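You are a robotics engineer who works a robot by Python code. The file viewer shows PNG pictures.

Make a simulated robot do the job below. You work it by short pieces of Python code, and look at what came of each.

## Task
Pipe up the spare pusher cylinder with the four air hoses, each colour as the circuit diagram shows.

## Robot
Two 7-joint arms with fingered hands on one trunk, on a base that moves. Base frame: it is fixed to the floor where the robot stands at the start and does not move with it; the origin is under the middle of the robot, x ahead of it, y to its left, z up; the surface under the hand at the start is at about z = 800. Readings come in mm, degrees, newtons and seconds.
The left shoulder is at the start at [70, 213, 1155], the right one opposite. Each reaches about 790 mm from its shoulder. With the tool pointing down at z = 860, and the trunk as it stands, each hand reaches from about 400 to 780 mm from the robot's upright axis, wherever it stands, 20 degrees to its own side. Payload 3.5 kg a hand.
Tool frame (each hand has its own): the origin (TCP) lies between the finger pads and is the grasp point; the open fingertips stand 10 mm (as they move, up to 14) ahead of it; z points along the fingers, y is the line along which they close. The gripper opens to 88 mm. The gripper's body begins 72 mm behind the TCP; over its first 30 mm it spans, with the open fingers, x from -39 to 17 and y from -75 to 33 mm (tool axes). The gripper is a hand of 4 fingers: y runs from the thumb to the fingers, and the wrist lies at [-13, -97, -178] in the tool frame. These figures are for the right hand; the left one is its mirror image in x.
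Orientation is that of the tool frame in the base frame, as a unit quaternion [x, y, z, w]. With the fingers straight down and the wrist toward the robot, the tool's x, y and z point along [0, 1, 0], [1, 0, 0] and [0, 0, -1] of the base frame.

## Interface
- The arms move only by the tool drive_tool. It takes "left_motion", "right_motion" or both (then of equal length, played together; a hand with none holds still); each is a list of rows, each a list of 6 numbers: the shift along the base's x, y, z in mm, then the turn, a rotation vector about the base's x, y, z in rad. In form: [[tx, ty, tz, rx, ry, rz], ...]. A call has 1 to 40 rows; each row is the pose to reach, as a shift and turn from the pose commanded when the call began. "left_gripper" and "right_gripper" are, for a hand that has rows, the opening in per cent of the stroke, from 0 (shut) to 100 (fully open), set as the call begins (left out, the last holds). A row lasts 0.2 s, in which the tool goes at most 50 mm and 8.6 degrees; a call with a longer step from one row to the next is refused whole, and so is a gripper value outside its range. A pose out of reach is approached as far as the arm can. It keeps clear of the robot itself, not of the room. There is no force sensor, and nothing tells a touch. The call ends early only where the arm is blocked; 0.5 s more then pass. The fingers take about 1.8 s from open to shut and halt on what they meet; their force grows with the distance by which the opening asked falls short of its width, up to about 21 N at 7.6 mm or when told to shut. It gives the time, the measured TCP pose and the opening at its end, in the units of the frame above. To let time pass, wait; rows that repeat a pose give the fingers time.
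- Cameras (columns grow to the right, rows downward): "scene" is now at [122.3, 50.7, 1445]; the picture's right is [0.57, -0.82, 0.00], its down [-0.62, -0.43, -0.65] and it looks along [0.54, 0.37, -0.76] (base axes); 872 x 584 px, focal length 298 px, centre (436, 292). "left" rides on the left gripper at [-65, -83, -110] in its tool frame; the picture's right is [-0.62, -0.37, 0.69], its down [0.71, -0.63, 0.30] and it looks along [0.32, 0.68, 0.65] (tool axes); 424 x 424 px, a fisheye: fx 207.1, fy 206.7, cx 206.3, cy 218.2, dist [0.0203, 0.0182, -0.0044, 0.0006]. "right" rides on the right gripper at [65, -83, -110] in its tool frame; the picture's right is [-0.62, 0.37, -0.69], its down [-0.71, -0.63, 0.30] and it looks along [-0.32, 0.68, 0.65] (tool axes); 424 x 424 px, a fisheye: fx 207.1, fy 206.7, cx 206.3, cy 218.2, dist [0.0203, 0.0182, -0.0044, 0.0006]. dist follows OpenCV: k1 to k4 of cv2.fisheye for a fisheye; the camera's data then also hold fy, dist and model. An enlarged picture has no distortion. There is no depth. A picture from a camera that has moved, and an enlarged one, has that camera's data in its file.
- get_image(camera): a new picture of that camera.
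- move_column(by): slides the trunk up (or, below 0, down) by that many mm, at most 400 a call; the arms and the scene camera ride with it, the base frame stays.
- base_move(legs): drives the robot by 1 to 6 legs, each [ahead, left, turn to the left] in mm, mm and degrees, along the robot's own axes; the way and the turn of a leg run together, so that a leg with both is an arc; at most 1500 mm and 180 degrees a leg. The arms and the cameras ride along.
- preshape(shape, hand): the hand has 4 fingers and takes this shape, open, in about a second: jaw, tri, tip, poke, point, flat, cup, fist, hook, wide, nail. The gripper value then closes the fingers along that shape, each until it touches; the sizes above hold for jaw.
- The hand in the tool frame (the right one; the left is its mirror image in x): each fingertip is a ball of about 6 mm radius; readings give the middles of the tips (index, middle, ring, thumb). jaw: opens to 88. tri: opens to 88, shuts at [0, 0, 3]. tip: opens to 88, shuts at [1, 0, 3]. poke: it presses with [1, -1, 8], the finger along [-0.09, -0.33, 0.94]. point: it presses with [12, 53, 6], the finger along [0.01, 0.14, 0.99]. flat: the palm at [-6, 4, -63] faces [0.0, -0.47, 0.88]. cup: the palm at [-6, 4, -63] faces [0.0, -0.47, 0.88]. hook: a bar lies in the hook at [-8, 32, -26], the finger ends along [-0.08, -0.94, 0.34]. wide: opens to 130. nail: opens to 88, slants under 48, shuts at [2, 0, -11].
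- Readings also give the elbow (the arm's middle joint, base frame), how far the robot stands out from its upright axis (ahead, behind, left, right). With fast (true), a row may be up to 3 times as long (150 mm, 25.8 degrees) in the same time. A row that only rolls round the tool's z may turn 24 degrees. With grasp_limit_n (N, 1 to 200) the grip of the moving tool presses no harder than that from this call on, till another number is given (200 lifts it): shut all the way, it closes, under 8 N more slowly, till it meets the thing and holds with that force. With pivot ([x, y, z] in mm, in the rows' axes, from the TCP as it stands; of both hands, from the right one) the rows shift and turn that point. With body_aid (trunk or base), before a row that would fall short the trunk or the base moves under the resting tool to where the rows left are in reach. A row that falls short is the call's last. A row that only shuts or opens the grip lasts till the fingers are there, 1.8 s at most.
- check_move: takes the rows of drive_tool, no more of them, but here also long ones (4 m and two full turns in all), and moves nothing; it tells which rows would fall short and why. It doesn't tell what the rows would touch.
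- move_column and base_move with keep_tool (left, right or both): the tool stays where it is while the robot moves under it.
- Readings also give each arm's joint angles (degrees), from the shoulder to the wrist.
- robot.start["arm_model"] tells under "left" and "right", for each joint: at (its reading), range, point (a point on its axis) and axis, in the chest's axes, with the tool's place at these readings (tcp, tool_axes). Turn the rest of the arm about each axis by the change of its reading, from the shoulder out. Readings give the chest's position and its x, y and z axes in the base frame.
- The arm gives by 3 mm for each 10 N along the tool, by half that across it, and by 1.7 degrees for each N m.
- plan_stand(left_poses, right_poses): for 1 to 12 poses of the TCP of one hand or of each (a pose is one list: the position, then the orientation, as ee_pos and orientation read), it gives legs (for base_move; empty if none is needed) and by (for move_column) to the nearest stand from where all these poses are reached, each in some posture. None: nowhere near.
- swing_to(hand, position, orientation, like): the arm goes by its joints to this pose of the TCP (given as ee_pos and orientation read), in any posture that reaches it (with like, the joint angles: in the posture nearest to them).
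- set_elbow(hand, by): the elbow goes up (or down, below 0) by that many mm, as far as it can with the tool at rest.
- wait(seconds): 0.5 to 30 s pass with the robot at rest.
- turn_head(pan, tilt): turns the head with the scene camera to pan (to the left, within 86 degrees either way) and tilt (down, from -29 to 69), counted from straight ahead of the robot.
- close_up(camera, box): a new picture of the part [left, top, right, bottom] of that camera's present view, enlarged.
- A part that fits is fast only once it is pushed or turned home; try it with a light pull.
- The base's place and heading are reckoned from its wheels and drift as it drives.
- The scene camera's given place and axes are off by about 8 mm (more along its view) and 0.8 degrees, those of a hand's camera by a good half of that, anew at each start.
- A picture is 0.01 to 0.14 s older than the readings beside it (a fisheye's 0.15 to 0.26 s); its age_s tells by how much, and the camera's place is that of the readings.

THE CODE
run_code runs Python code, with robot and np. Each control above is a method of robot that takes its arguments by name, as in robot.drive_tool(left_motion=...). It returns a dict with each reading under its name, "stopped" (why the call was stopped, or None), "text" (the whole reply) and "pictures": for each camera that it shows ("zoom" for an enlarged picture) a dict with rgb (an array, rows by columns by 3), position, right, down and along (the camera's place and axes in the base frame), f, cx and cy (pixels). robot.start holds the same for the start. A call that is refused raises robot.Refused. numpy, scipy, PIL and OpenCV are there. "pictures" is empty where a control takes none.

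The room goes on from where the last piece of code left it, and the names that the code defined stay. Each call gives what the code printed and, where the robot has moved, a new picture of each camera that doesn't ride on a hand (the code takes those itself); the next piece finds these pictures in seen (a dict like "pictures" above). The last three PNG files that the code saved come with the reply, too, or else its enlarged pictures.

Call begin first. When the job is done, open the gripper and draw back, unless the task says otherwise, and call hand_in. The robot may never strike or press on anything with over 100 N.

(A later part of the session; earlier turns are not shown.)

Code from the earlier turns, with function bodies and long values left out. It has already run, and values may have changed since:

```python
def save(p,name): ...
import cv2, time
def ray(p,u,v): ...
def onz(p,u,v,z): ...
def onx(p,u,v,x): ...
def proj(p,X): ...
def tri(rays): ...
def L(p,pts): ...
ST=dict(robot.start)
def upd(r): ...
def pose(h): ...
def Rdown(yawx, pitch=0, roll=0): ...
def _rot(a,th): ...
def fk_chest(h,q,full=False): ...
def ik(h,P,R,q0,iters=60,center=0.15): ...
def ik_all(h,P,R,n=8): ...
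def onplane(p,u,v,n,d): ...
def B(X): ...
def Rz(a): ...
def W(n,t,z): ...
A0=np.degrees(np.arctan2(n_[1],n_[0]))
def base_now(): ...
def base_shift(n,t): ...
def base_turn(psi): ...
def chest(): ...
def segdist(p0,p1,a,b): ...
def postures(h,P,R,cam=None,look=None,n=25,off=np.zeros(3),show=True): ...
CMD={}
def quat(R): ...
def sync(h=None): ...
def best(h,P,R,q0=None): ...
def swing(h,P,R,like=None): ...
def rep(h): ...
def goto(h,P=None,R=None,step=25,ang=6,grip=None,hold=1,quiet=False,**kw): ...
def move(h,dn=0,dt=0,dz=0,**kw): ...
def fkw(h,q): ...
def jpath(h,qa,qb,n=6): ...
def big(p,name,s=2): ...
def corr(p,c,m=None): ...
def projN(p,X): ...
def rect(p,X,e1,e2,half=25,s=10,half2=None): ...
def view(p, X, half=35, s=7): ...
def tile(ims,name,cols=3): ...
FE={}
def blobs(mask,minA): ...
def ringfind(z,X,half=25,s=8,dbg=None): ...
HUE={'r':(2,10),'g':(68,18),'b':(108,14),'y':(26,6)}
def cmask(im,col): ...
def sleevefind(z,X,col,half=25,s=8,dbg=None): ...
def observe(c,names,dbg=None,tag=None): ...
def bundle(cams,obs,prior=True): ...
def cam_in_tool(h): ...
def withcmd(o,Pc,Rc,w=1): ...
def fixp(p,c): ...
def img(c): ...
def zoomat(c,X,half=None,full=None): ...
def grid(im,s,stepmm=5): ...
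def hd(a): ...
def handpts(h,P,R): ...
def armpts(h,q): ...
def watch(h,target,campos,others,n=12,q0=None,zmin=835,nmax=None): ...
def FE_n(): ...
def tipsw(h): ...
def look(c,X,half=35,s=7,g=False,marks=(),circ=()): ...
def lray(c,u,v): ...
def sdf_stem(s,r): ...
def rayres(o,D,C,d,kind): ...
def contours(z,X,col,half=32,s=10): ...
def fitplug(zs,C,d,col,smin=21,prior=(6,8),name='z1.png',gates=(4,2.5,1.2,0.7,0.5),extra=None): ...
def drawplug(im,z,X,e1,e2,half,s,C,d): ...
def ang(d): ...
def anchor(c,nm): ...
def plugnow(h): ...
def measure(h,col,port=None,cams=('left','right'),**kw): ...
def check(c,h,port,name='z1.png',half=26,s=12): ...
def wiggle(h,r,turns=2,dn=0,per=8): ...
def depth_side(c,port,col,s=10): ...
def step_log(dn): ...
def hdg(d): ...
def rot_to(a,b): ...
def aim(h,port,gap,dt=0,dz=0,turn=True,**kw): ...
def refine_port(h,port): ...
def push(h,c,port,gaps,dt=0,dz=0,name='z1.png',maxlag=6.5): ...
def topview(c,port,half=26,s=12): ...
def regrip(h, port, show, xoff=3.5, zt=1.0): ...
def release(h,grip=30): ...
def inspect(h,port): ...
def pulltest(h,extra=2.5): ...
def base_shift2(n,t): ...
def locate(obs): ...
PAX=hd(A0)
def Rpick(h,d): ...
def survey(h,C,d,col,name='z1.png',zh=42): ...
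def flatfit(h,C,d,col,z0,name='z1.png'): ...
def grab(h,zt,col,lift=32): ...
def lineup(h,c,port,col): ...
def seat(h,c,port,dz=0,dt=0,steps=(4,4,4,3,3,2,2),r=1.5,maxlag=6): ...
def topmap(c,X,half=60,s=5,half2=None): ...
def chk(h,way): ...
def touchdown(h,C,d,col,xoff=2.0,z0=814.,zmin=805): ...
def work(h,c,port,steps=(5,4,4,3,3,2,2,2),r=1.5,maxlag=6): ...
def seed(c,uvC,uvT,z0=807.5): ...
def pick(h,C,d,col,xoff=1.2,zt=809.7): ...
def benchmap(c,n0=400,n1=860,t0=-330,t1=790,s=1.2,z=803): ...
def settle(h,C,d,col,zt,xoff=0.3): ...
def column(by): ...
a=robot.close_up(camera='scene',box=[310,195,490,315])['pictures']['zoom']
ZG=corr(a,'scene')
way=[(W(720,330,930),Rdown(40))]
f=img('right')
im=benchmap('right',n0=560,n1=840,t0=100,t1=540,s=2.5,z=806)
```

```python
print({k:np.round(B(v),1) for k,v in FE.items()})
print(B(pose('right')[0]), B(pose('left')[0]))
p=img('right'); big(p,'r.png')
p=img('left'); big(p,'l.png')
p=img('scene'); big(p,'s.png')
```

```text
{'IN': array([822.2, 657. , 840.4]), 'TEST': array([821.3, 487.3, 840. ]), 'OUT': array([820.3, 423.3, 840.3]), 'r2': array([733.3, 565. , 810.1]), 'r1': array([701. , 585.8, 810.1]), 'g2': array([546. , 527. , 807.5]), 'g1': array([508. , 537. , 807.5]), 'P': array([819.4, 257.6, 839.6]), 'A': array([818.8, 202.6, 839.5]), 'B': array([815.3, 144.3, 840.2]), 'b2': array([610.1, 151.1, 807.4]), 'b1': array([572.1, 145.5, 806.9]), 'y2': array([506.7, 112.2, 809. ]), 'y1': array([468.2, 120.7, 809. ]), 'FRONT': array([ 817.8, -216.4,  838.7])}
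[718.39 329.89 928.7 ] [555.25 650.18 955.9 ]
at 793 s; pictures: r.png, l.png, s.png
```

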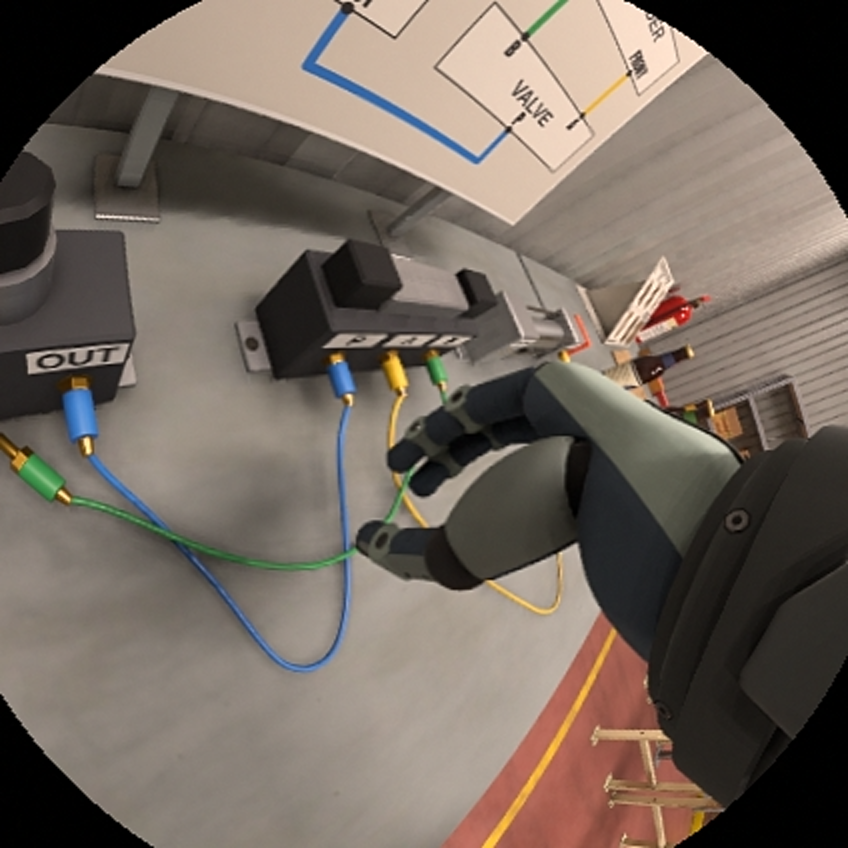

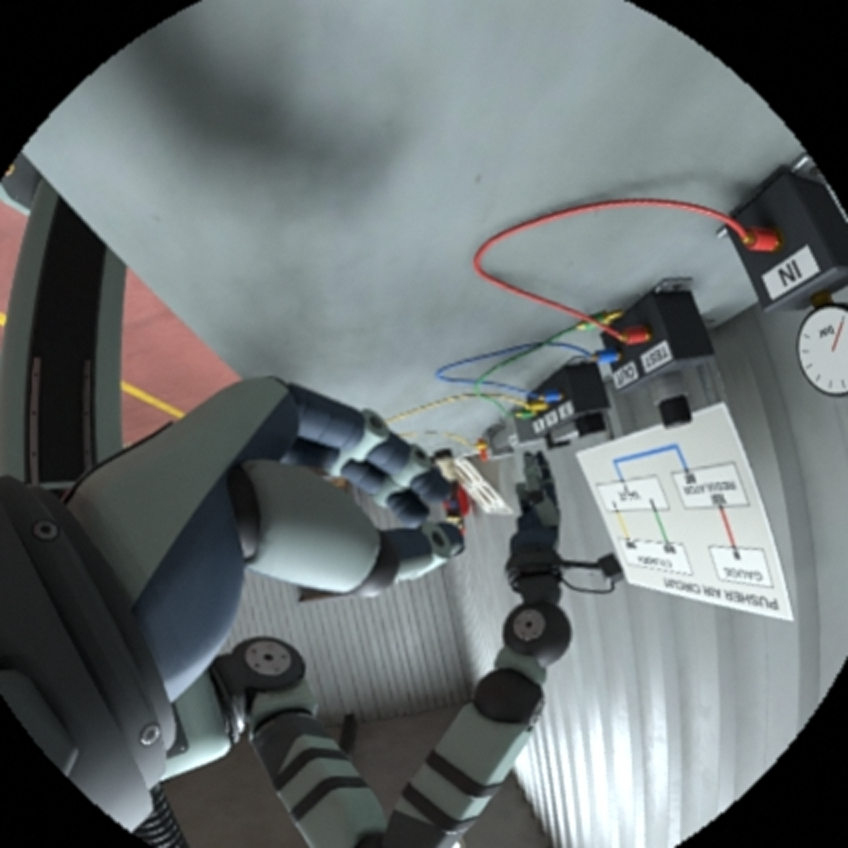

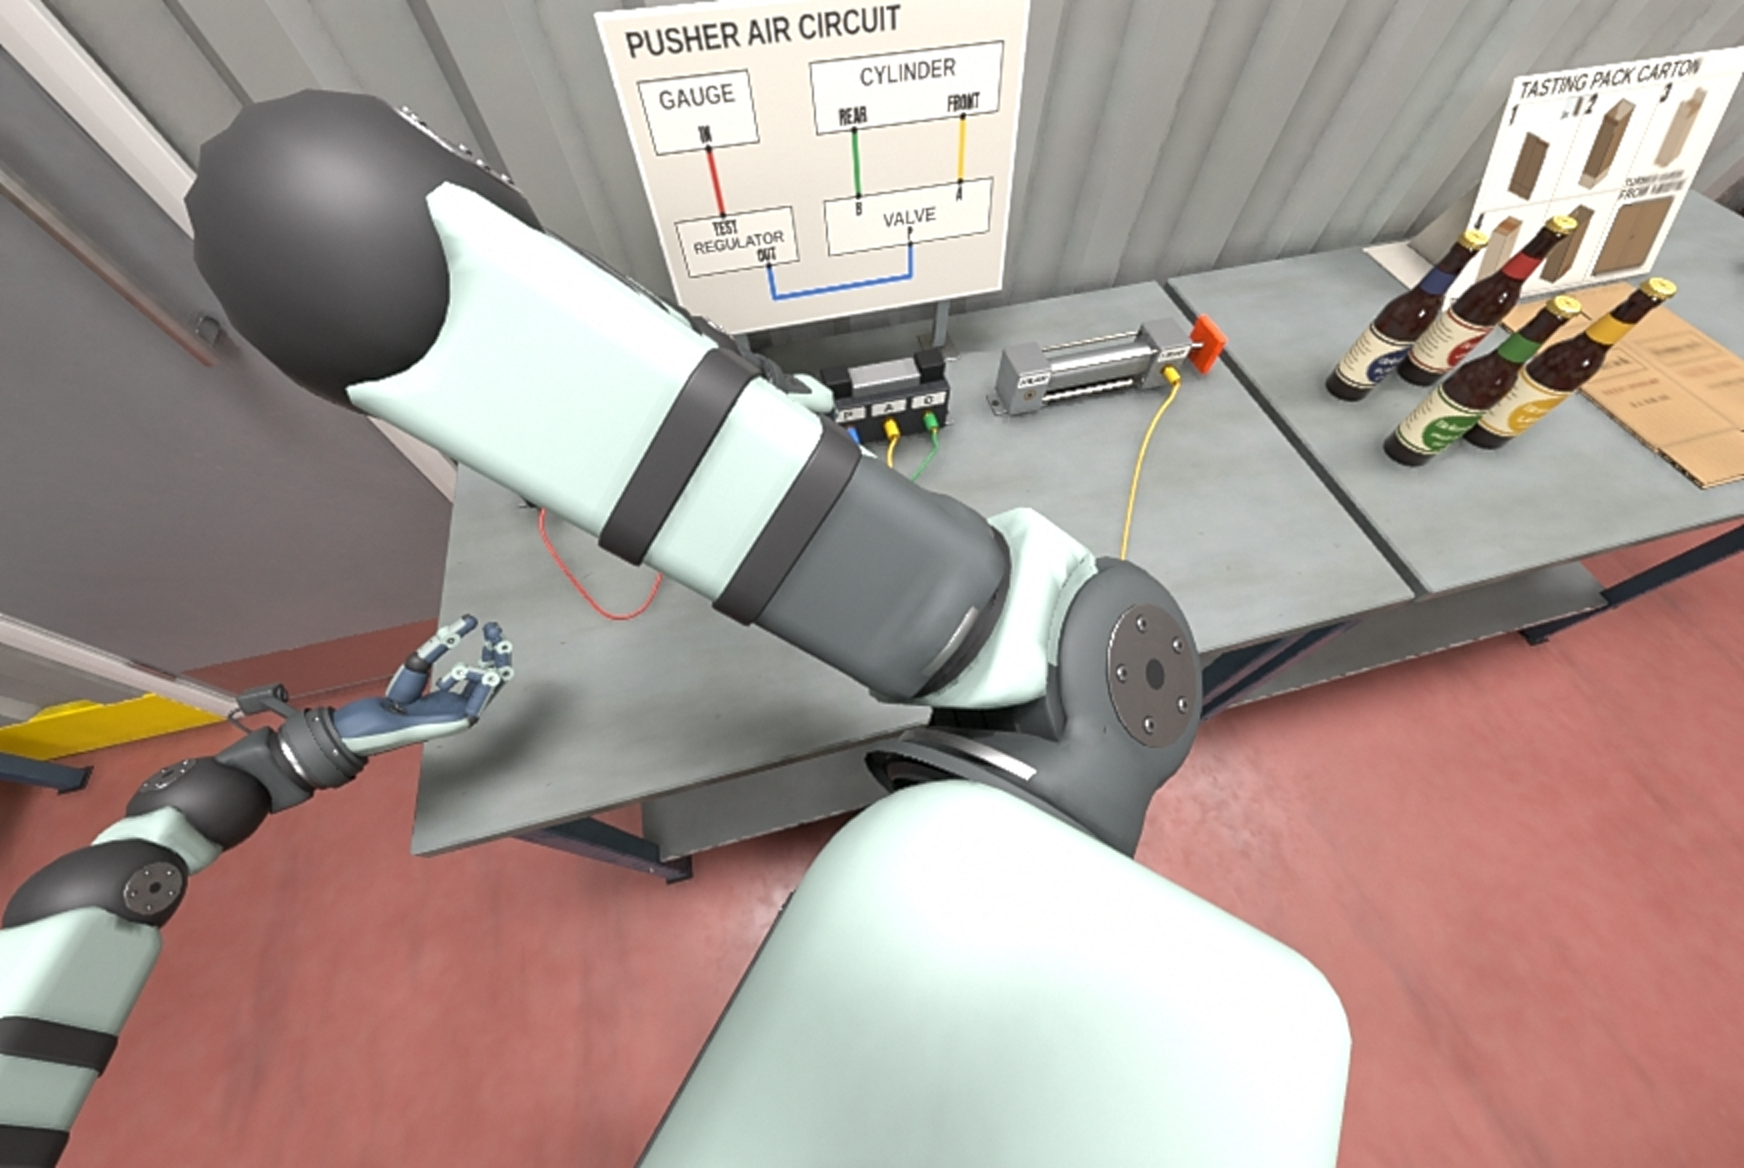

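```python
X=W(735,360,815)
zr=zoomat('right',X,130); zl=zoomat('left',X,130)
from PIL import Image
Image.fromarray(zr['rgb']).save('z0.png'); Image.fromarray(zl['rgb']).save('z1.png'); print(zr['rgb'].shape, zl['rgb'].shape)
print(B(zr['position']),B(zl['position']))
```

```text
(424, 424, 3) (424, 424, 3)
[ 731.37  439.44 1042.12] [542.35 803.48 954.44]
at 793 s; pictures: z0.png, z1.png
```

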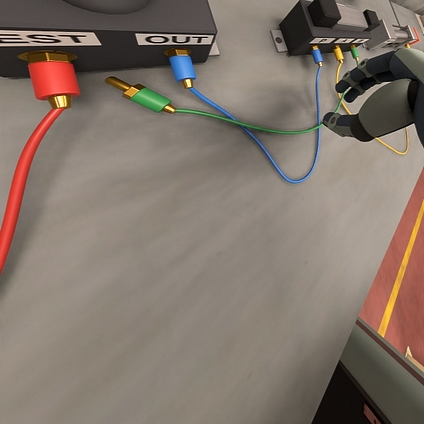

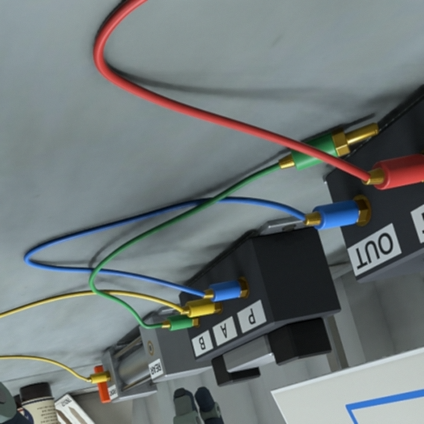

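```python
def hosepts(za,zb,col,zmin=800,zmax=870,step=12):
    ma=cmask(za['rgb'],col); mb=cmask(zb['rgb'],col)
    db=cv2.distanceTransform((~mb).astype(np.uint8),cv2.DIST_L2,3)-cv2.distanceTransform(mb.astype(np.uint8),cv2.DIST_L2,3)
    out=[]
    for u in range(0,ma.shape[1],step):
        vs=np.where(ma[:,u])[0]
        if len(vs)==0: continue
        for grp in np.split(vs,np.where(np.diff(vs)>1)[0]+1):
            v=grp.mean(); o,d=ray(za,u,v); zs=np.arange(zmin,zmax,0.5); Xs=o+d[None]*((zs-o[2])/d[2])[:,None]
            uu,vv=projN(zb,Xs); ok=(uu>0)&(uu<mb.shape[1]-1)&(vv>0)&(vv<mb.shape[0]-1)
            if not ok.any(): continue
            val=np.where(ok,db[np.clip(vv,0,mb.shape[0]-1).astype(int),np.clip(uu,0,mb.shape[1]-1).astype(int)],99)
            m=val<=0
            if m.any(): out.append((u,v,B(Xs[m].mean(0)),zs[m].min(),zs[m].max()))
    return out
print(HUE)
zr=zoomat('right',W(735,340,820),80); zl=zoomat('left',W(735,340,820),110)
for col in 'gb':
    print(col)
    for u,v,X,a,b in hosepts(zr,zl,col,step=20): print(u,round(v),X.round(0),a,b)
tile([zr['rgb'],zl['rgb']],'z0.png')
```

```text
{'r': (2, 10), 'g': (68, 18), 'b': (108, 14), 'y': (24, 10)}
g
0 183 [767. 420. 806.] 803.5 807.5
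20 186 [764. 416. 806.] 803.5 807.5
40 190 [761. 411. 805.] 803.0 807.0
60 194 [757. 406. 806.] 804.5 807.0
80 200 [753. 401. 807.] 804.5 808.5
100 205 [749. 395. 807.] 805.5 808.5
120 211 [744. 390. 809.] 807.5 810.0
140 217 [739. 385. 809.] 808.0 810.5
160 222 [734. 378. 809.] 807.0 810.5
180 228 [729. 372. 809.] 807.0 811.0
200 232 [723. 366. 810.] 808.5 810.5
220 238 [718. 358. 809.] 806.5 811.0
240 240 [713. 351. 809.] 807.0 810.5
260 244 [708. 343. 809.] 807.0 811.0
280 245 [703. 334. 809.] 807.0 810.5
300 246 [698. 325. 809.] 807.0 811.5
320 244 [694. 315. 810.] 808.0 811.5
340 241 [691. 304. 810.] 808.5 812.0
360 234 [697. 317. 851.] 808.5 869.5
380 226 [691. 288. 826.] 809.0 840.5
b
0 56 [804. 414. 838.] 830.5 846.5
0 118 [783. 418. 837.] 834.5 839.5
20 130 [779. 414. 831.] 828.0 834.0
40 145 [774. 409. 825.] 822.5 827.5
60 158 [769. 404. 819.] 817.0 821.5
80 171 [763. 399. 815.] 812.5 817.5
100 185 [756. 394. 810.] 808.5 812.5
120 198 [749. 389. 808.] 808.0 809.0
140 210 [739. 395. 858.] 801.5 869.5
160 236 [729. 390. 848.] 802.5 869.5
180 253 [721. 385. 845.] 802.5 868.5
200 274 [710. 380. 840.] 801.5 863.5
220 299 [697. 374. 832.] 800.0 854.0
240 328 [682. 368. 825.] 800.0 844.5
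260 356 [666. 362. 818.] 800.5 837.0
280 378 [653. 358. 819.] 802.0 831.5
300 389 [642. 350. 815.] 801.0 826.5
320 388 [635. 340. 811.] 800.0 820.5
340 376 [632. 327. 807.] 800.5 814.0
360 12 [806. 262. 841.] 830.5 851.0
360 348 [636. 310. 804.] 800.0 808.5
380 19 [802. 246. 837.] 826.5 848.0
380 60 [777. 257. 837.] 831.5 842.0
380 208 [697. 272. 809.] 806.5 811.5
380 252 [674. 280. 805.] 801.5 808.5
at 793 s; pictures: z0.png
```

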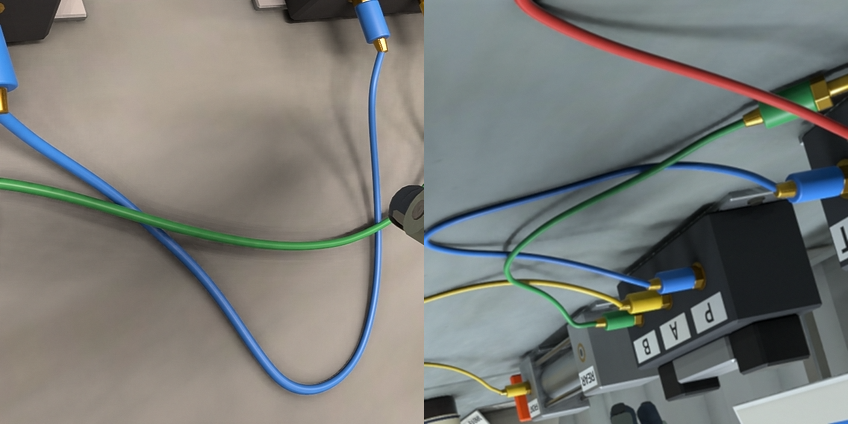

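```python
Ph=W(700,329,809.5); Rh=Rdown(A0+63)
chk('right',[(Ph+[0,0,50],Rh),(Ph,Rh),(W(680,305,830),Rdown(A0+85)),(W(650,280,830),Rdown(A0+110)),(W(650,280,810),Rdown(A0+110)),(W(630,410,810),Rdown(A0+90))])
goto('right',Ph+[0,0,40],Rh,grip=22,step=15,hold=3)
print(ST['right_fingertips'])
a=look('right',Ph,60,5,marks=[Ph]); b=look('left',Ph+[0,0,10],60,5,marks=[Ph]); tile([a,b],'z0.png')
```

```text
every row is in reach
right at [699.2 328.6 850. ] err [-0.8 -0.4  0.5] [-0.1 -0.5  0.2] open 20.4 q [119. -10. -33. 124.   1.  17.  68.]
[[7.3, 16.4, 4.0], [-6.6, 16.0, 3.1], [-21.7, -6.8, -45.4], [-0.3, -15.8, 1.9]]
at 795 s; pictures: scene, z0.png
```

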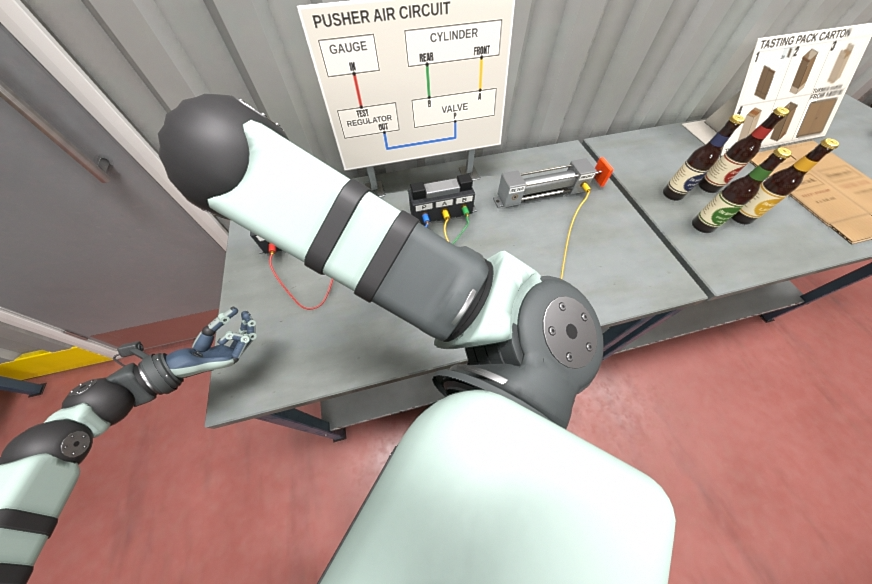

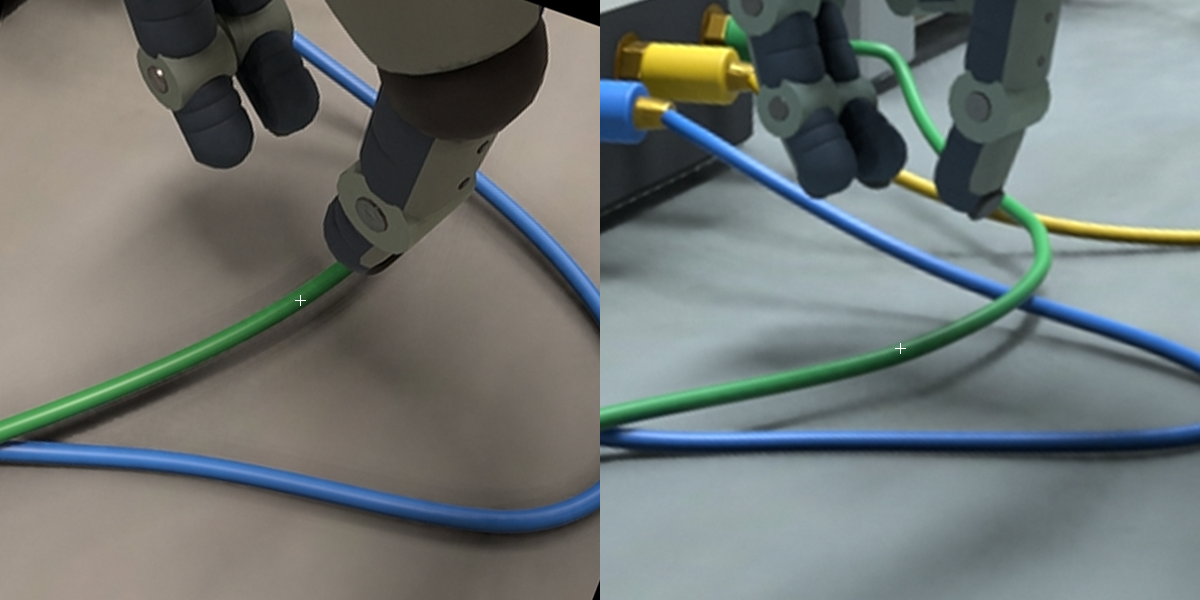

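```python
goto('right',Ph+[0,0,0.5],step=8,hold=3)
a=look('right',Ph,40,6,marks=[Ph]); b=look('left',Ph+[0,0,10],40,6,marks=[Ph])
goto('right',grip=0,hold=8,grasp_limit_n=10); print(ST['right_fingertips'])
move('right',dz=12,step=5,hold=2)
c=look('right',Ph+[0,0,12],40,6); d=look('left',Ph+[0,0,10],40,6); tile([a,b,c,d],'z0.png',2)
```

```text
right at [696.7 329.4 810.5] err [-3.3  0.4  0.5] [ 0.1 -0.5  0.2] open 18.2 q [111.  -8. -31. 121.   4.  20.  72.]
right at [697.3 328.9 810.5] err [-2.7 -0.1  0.5] [ 0.1 -0.5  0.2] open 0.2 q [111.  -8. -31. 121.   4.  20.  72.]
[[7.7, 0.0, 2.8], [-6.2, 3.3, 4.1], [-20.5, -4.2, -53.3], [0.7, -6.5, 4.3]]
right at [699.4 327.2 821.1] err [-0.6 -1.8 -0.9] [ 0.  -0.4  0.1] open 0.2 q [113.  -8. -31. 122.   3.  19.  71.]
at 801 s; pictures: scene, z0.png
```

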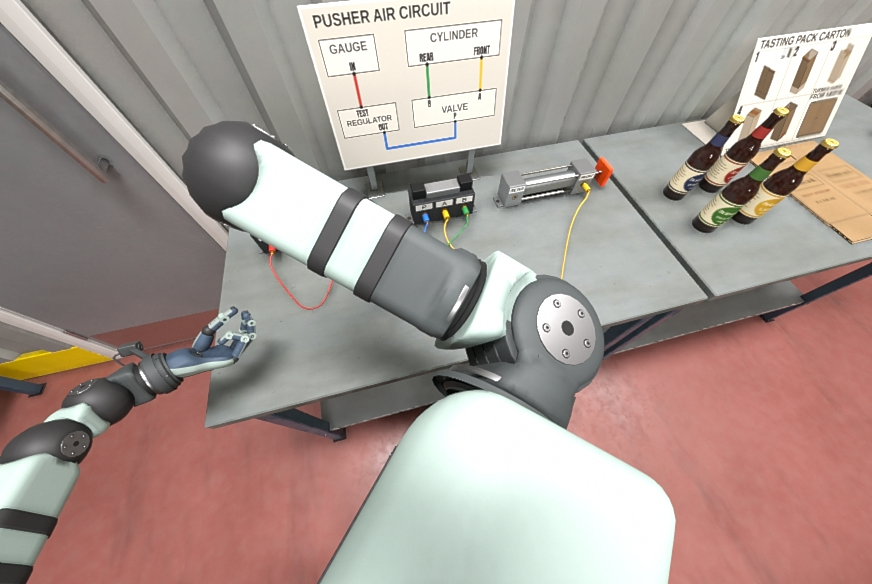

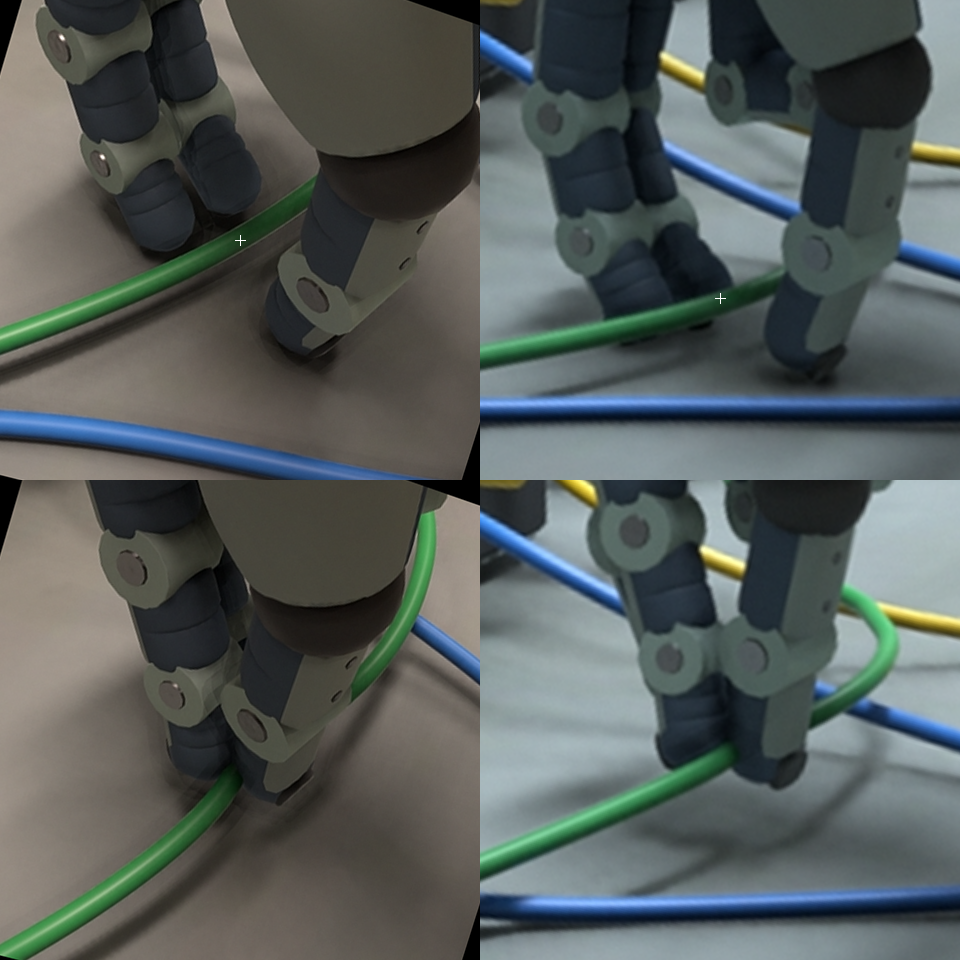

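```python
goto('right',W(675,305,832),Rdown(A0+80),step=6,ang=3,hold=2)
a=benchmap('right',540,860,180,560,1.6,806); b=look('left',W(720,400,815),100,3)
from PIL import Image
Image.fromarray(a).save('z0.png'); Image.fromarray(b).save('z1.png')
```

```text
right at [673.7 304.5 832.1] err [-1.3 -0.5  0.1] [ 0.2 -0.4  0.2] open 0.2 q [116.  -2. -36. 132.  -8.  39.  44.]
at 803 s; pictures: scene, z0.png, z1.png
```

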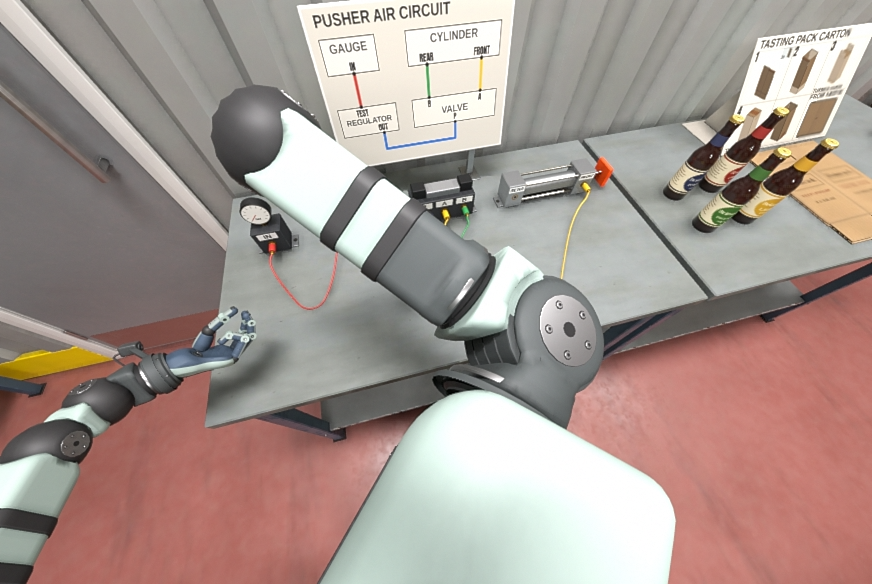

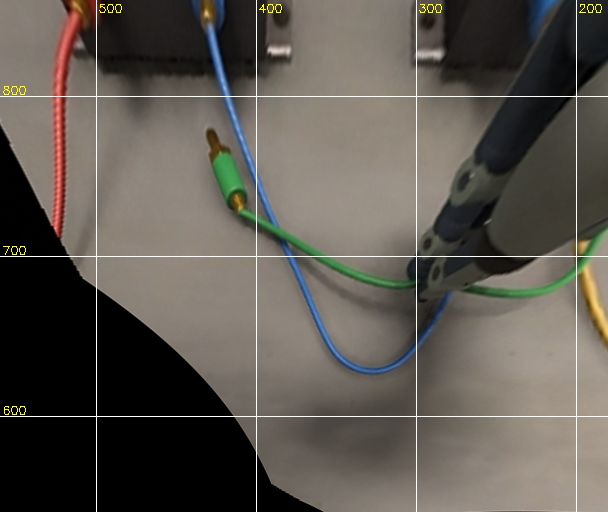

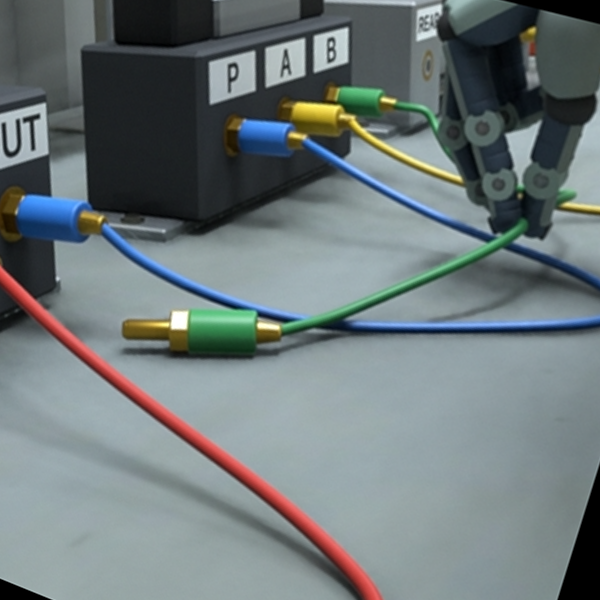

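```python
chk('right',[(W(640,290,835),Rdown(A0+120))])
goto('right',W(642,290,832),Rdown(A0+115),step=6,ang=3,hold=2)
a=benchmap('right',540,860,180,560,1.6,806); b=look('left',W(680,400,815),110,3)
Image.fromarray(a).save('z0.png'); Image.fromarray(b).save('z1.png')
```

```text
every row is in reach
right at [640.1 289.3 831.7] err [-1.9 -0.7 -0.3] [ 0.6 -0.3  0.5] open 0.2 q [120.  29. -49. 134. -58.  40. -49.]
at 806 s; pictures: scene, z0.png, z1.png
```

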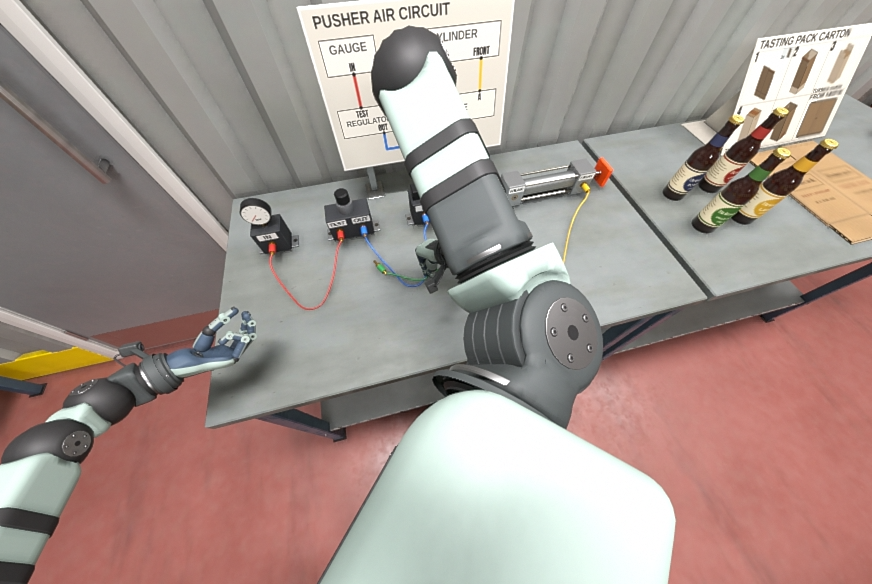

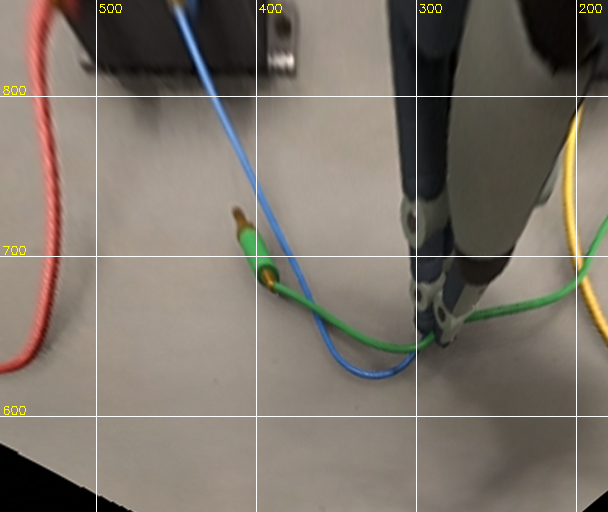

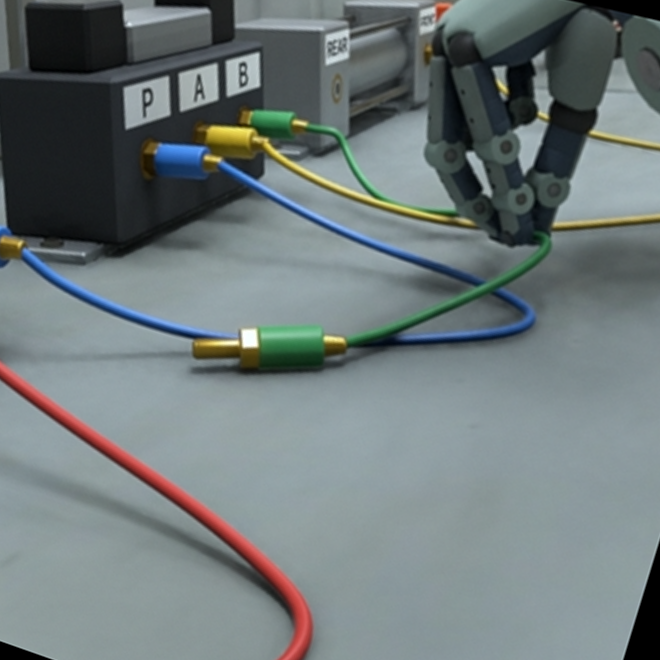

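```python
print([ (j.get('range')) for j in robot.start['arm_model']['right']['joints']] if 'joints' in robot.start['arm_model']['right'] else robot.start['arm_model']['right'])
for way in ([(W(670,250,900),Rdown(A0+120)),(W(680,230,975),Rdown(A0+135)),(W(655,144,975),Rdown(A0+180)),(W(680,70,975),Rdown(A0+215))],
            [(W(670,250,900),Rdown(A0+120)),(W(680,230,975),Rdown(A0+120)),(W(655,144,975),Rdown(A0+120)),(W(700,70,975),Rdown(A0+120))],
            [(W(670,250,900),Rdown(A0+120)),(W(680,230,975),Rdown(A0+135)),(W(655,144,975),Rdown(A0+180)),(W(680,70,975),Rdown(A0+215)),(W(730,60,975),Rdown(A0+260)),(W(610,100,820),Rdown(A0+260))]):
    P0,R0=CMD['right']; rows=[[float(x) for x in np.r_[P-P0,cv2.Rodrigues(R@R0.T)[0].ravel()]] for P,R in way]
    print(robot.check_move(right_motion=rows)['text'][:700]); print()
print(base_now(), ST['right_elbow'] if 'right_elbow' in ST else ST.keys())
```

```text
{'at': [163.36, -16.83, 55.03, 67.1, 59.18, -49.16, -3.3], 'range': [[-66.0, 170.0], [-23.0, 147.0], [-147.0, 147.0], [2.0, 144.0], [-84.0, 84.0], [-115.0, 115.0], [-172.0, 172.0]], 'point': [[67.8, -147.4, 0.0], [67.8, -214.9, -0.1], [91.9, -189.4, 81.2], [162.1, -107.2, 259.6], [285.8, 76.7, 288.2], [357.9, 73.6, 283.5], [391.1, 73.7, 239.6]], 'axis': [[0.0, -1.0, -0.0017], [0.9587, 0.0005, -0.2845], [0.2723, 0.288, 0.9181], [-0.8328, 0.5484, 0.075], [-0.0633, 0.0402, -0.9972], [-0.0456, -0.9983, -0.0374], [0.6041, 0.0022, -0.7969]], 'slides': [False, False, False, False, False, False, False], 'tcp': [455.3, 86.7, 105.9], 'tool_axes': [[-0.0003, 1.0, 0.0026], [1.0, 0.0003, 0.0029], [0.0029, 0.0026, -1.0]]}
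right hand would fall short: row 4 (row 4: joint 1, 5 at its end (1 is at the shoulder); short by 20.0 mm and 9.0 degrees; another posture of the arm reaches the last pose; with body_aid the robot looks for a place from which the rows are in reach)
right fingertips at the last pose, as now bent (base frame): [[651.0, 180.0, 971.0], [658.0, 194.0, 970.0], [674.0, 198.0, 1029.0], [661.0, 181.0, 970.0]]

every row is in reach
right fingertips at the last pose, as now bent (base frame): [[671.0, 196.0, 971.0], [683.0, 187.0, 970.0], [686.0, 171.0, 1029.0], [671.0, 185.0, 970.0]]

right hand would fall short: row 4, 5 (row 4: joint 1, 5 at its end (1 is at the shoulder); short by 20.0 mm and 9.0 degrees; another posture of the arm reaches the last pose; with body_aid the robot looks for a place from which the rows are in reach)
right fingertips at the last pose, as now bent (base frame): [[582.0, 195.0, 816.0], [578.0, 210.0, 815.0], [586.0, 225.0, 874.0], [589.0, 203.0, 815.0]]

(array([124.09, 360.2 ]), np.float64(44.77579715878167)) [532.7, 400.7, 1265.4]
at 806 s; pictures: scene
```

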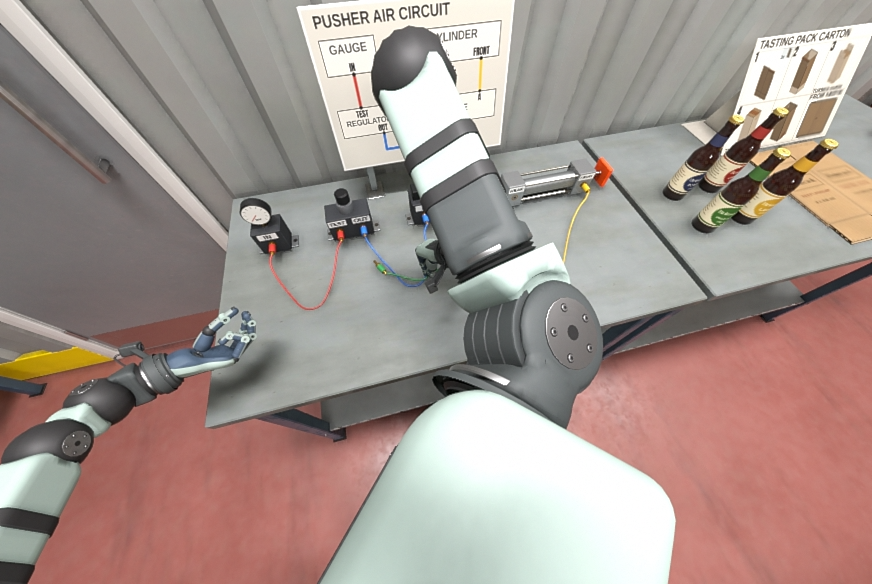

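```python
goto('right',W(660,280,890),Rdown(A0+118),step=7,ang=3,hold=1)
a=look('left',W(690,330,860),120,2.5)
goto('right',W(690,265,955),Rdown(A0+125),step=7,ang=3,hold=3)
b=look('left',W(690,300,880),120,2.5)
tile([a,b],'z0.png'); print(ST['right_fingertips'])
```

```text
right at [658.9 277.9 888.7] err [-1.1 -2.1 -1.3] [ 0.6 -0.1  0.4] open 0.2 q [131.  23. -61. 135. -60.  26. -47.]
right at [688.1 262.5 953.8] err [-1.9 -2.5 -1.2] [ 0.3 -0.1  0.3] open 0.2 q [139.  17. -72. 128. -63.   8. -45.]
[[7.7, 0.0, 2.8], [-6.2, 3.3, 4.1], [-21.0, -3.6, -55.2], [0.7, -6.5, 4.3]]
at 813 s; pictures: scene, z0.png
```

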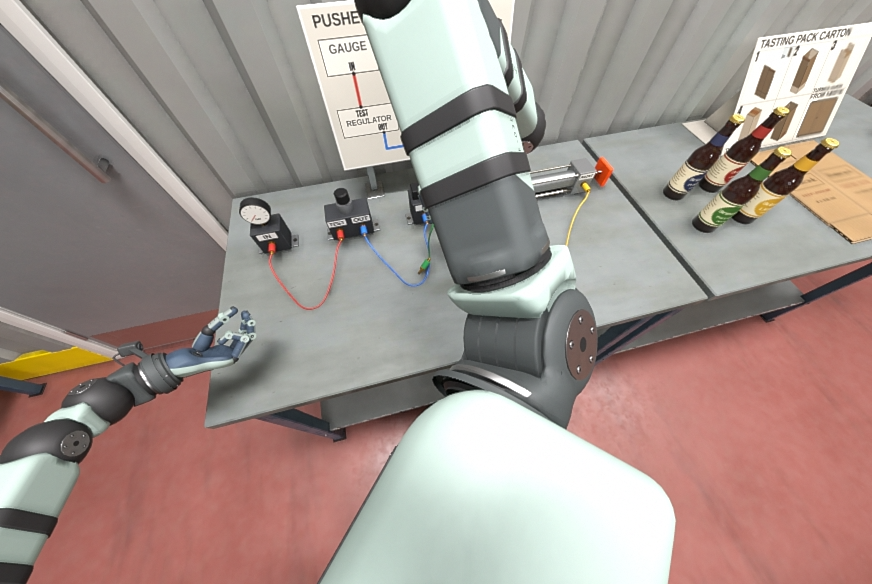

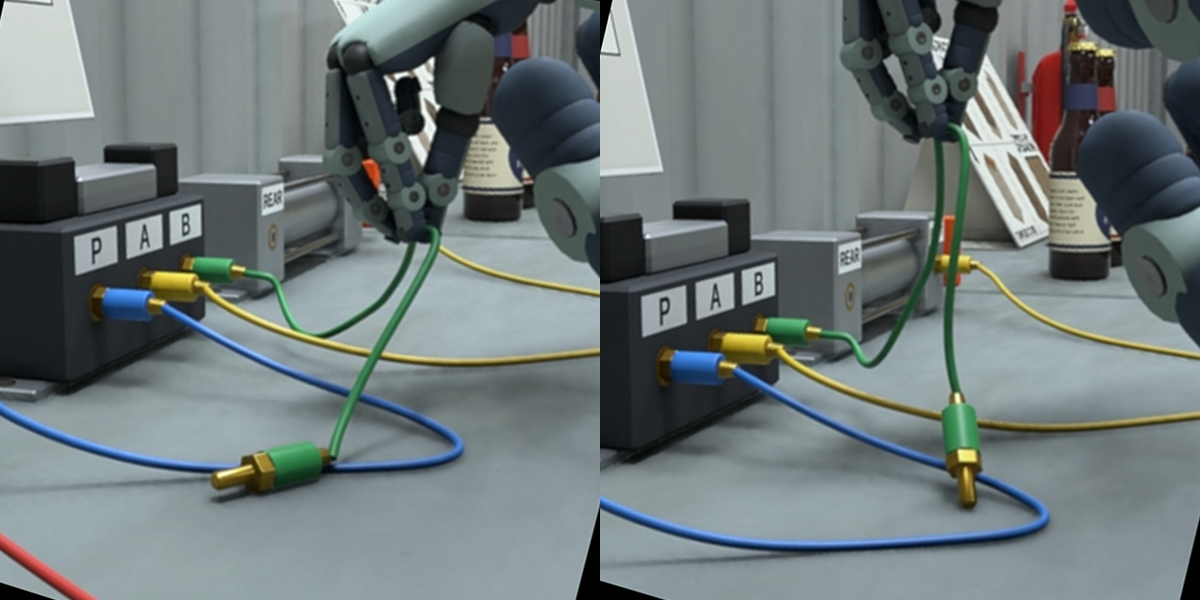

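```python
way=[(W(705,245,992),Rdown(A0+128)),(W(700,150,992),Rdown(A0+150)),(W(735,45,992),Rdown(A0+165))]
chk('right',way)
goto('right',*way[0],step=7,ang=3,hold=3)
a=look('left',W(700,270,900),120,2.5)
goto('right',*way[1],step=8,ang=3,hold=2)
b=look('left',W(700,170,900),120,2.5)
tile([a,b],'z0.png')
```

```text
right hand would fall short: row 3 (row 3: joint 1, 5 at its end (1 is at the shoulder); short by 18.0 mm and 2.0 degrees; another posture of the arm reaches the last pose; with body_aid the robot looks for a place from which the rows are in reach)
right at [704.7 243.3 992.2] err [-0.3 -1.7  0.2] [0.6 0.2 0.6] open 0.2 q [144.  18. -78. 122. -65.  -2. -43.]
right at [698.4 149.2 991.2] err [-1.6 -0.8 -0.8] [0.4 0.2 0.3] open 0.2 q [153.  38. -88. 101. -74. -24. -61.]
at 819 s; pictures: scene, z0.png
```

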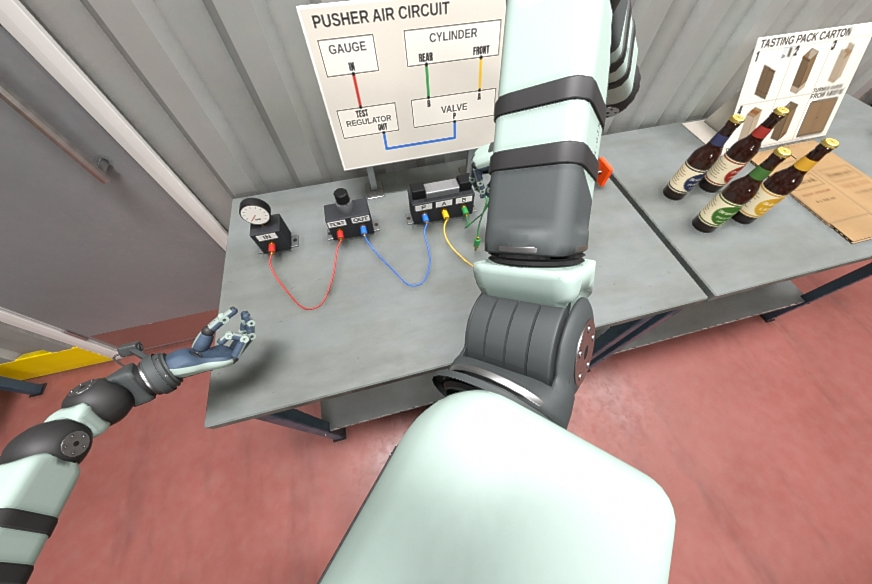

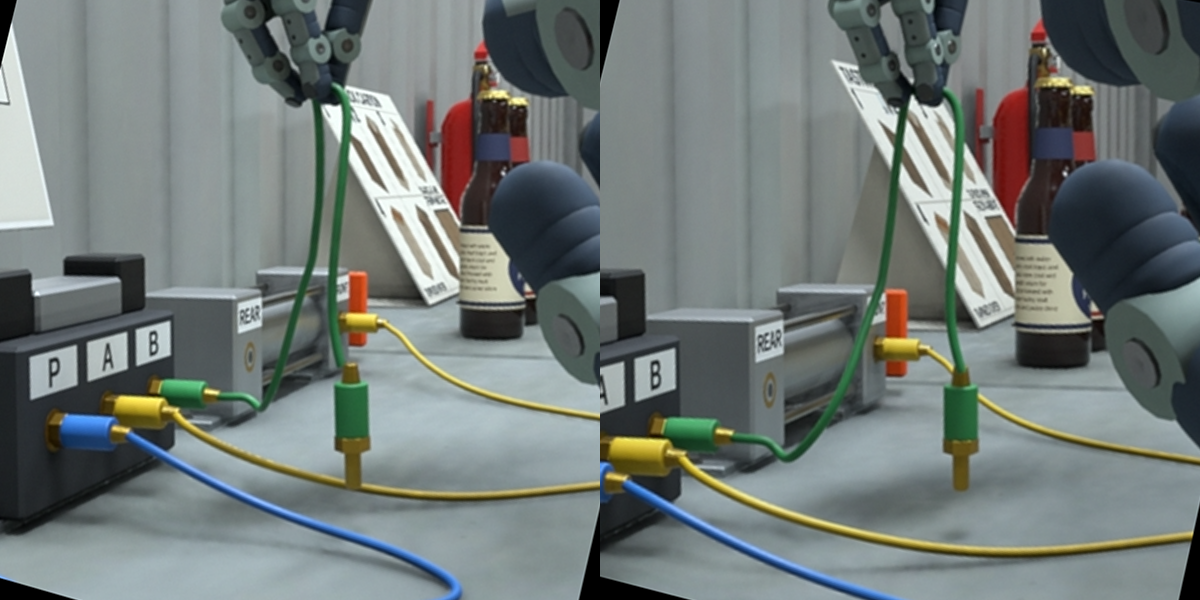

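```python
for hs in ([150,155,170,190,210,225],[145,150,160,175,190,200],[140,140,150,160,170,180]):
    way=[(W(*p),Rdown(A0+h)) for p,h in zip([(745,50,980),(735,45,958),(705,45,935),(665,50,900),(630,65,860),(605,85,815)],hs)]
    chk('right',way)
```

```text
every row is in reach
every row is in reach
every row is in reach
at 821 s; pictures: scene
```

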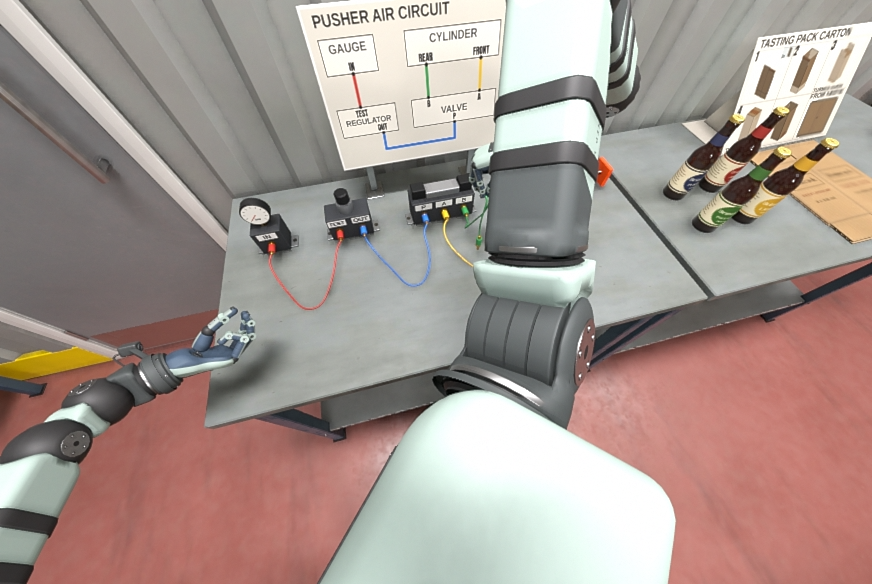

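```python
goto('right',W(752,45,980),Rdown(A0+150),step=8,ang=3,hold=4)
ims=[look('left',W(700,60,880),120,2.0)]
for p,h in [((735,40,963),153),((700,28,945),165),((662,25,915),185)]:
    goto('right',W(*p),Rdown(A0+h),step=6,ang=3,hold=1); ims.append(look('left',W(700,60,870),120,2.0))
tile(ims,'z0.png',2)
```

```text
right at [749.6  43.7 979.7] err [-2.4 -1.3 -0.3] [0.4 0.2 0.3] open 0.2 q [170.  61. -93.  60. -76. -41. -46.]
right at [733.   37.7 963.2] err [-2.  -2.3  0.2] [0.4 0.2 0.1] open 0.2 q [170.  63. -96.  61. -79. -39. -50.]
right at [714.9  34.4 950.1] err [14.9  6.4  5.1] [ 0.3 -0.  -4.8] open 0.2 q [170.  65. -99.  60. -84. -40. -54.]
right at [704.3  34.1 944.4] err [42.3  9.1 29.4] [ -0.2   0.1 -20.8] open 0.2 q [169.  66. -99.  60. -85. -42. -58.]
at 829 s; pictures: scene, z0.png
```

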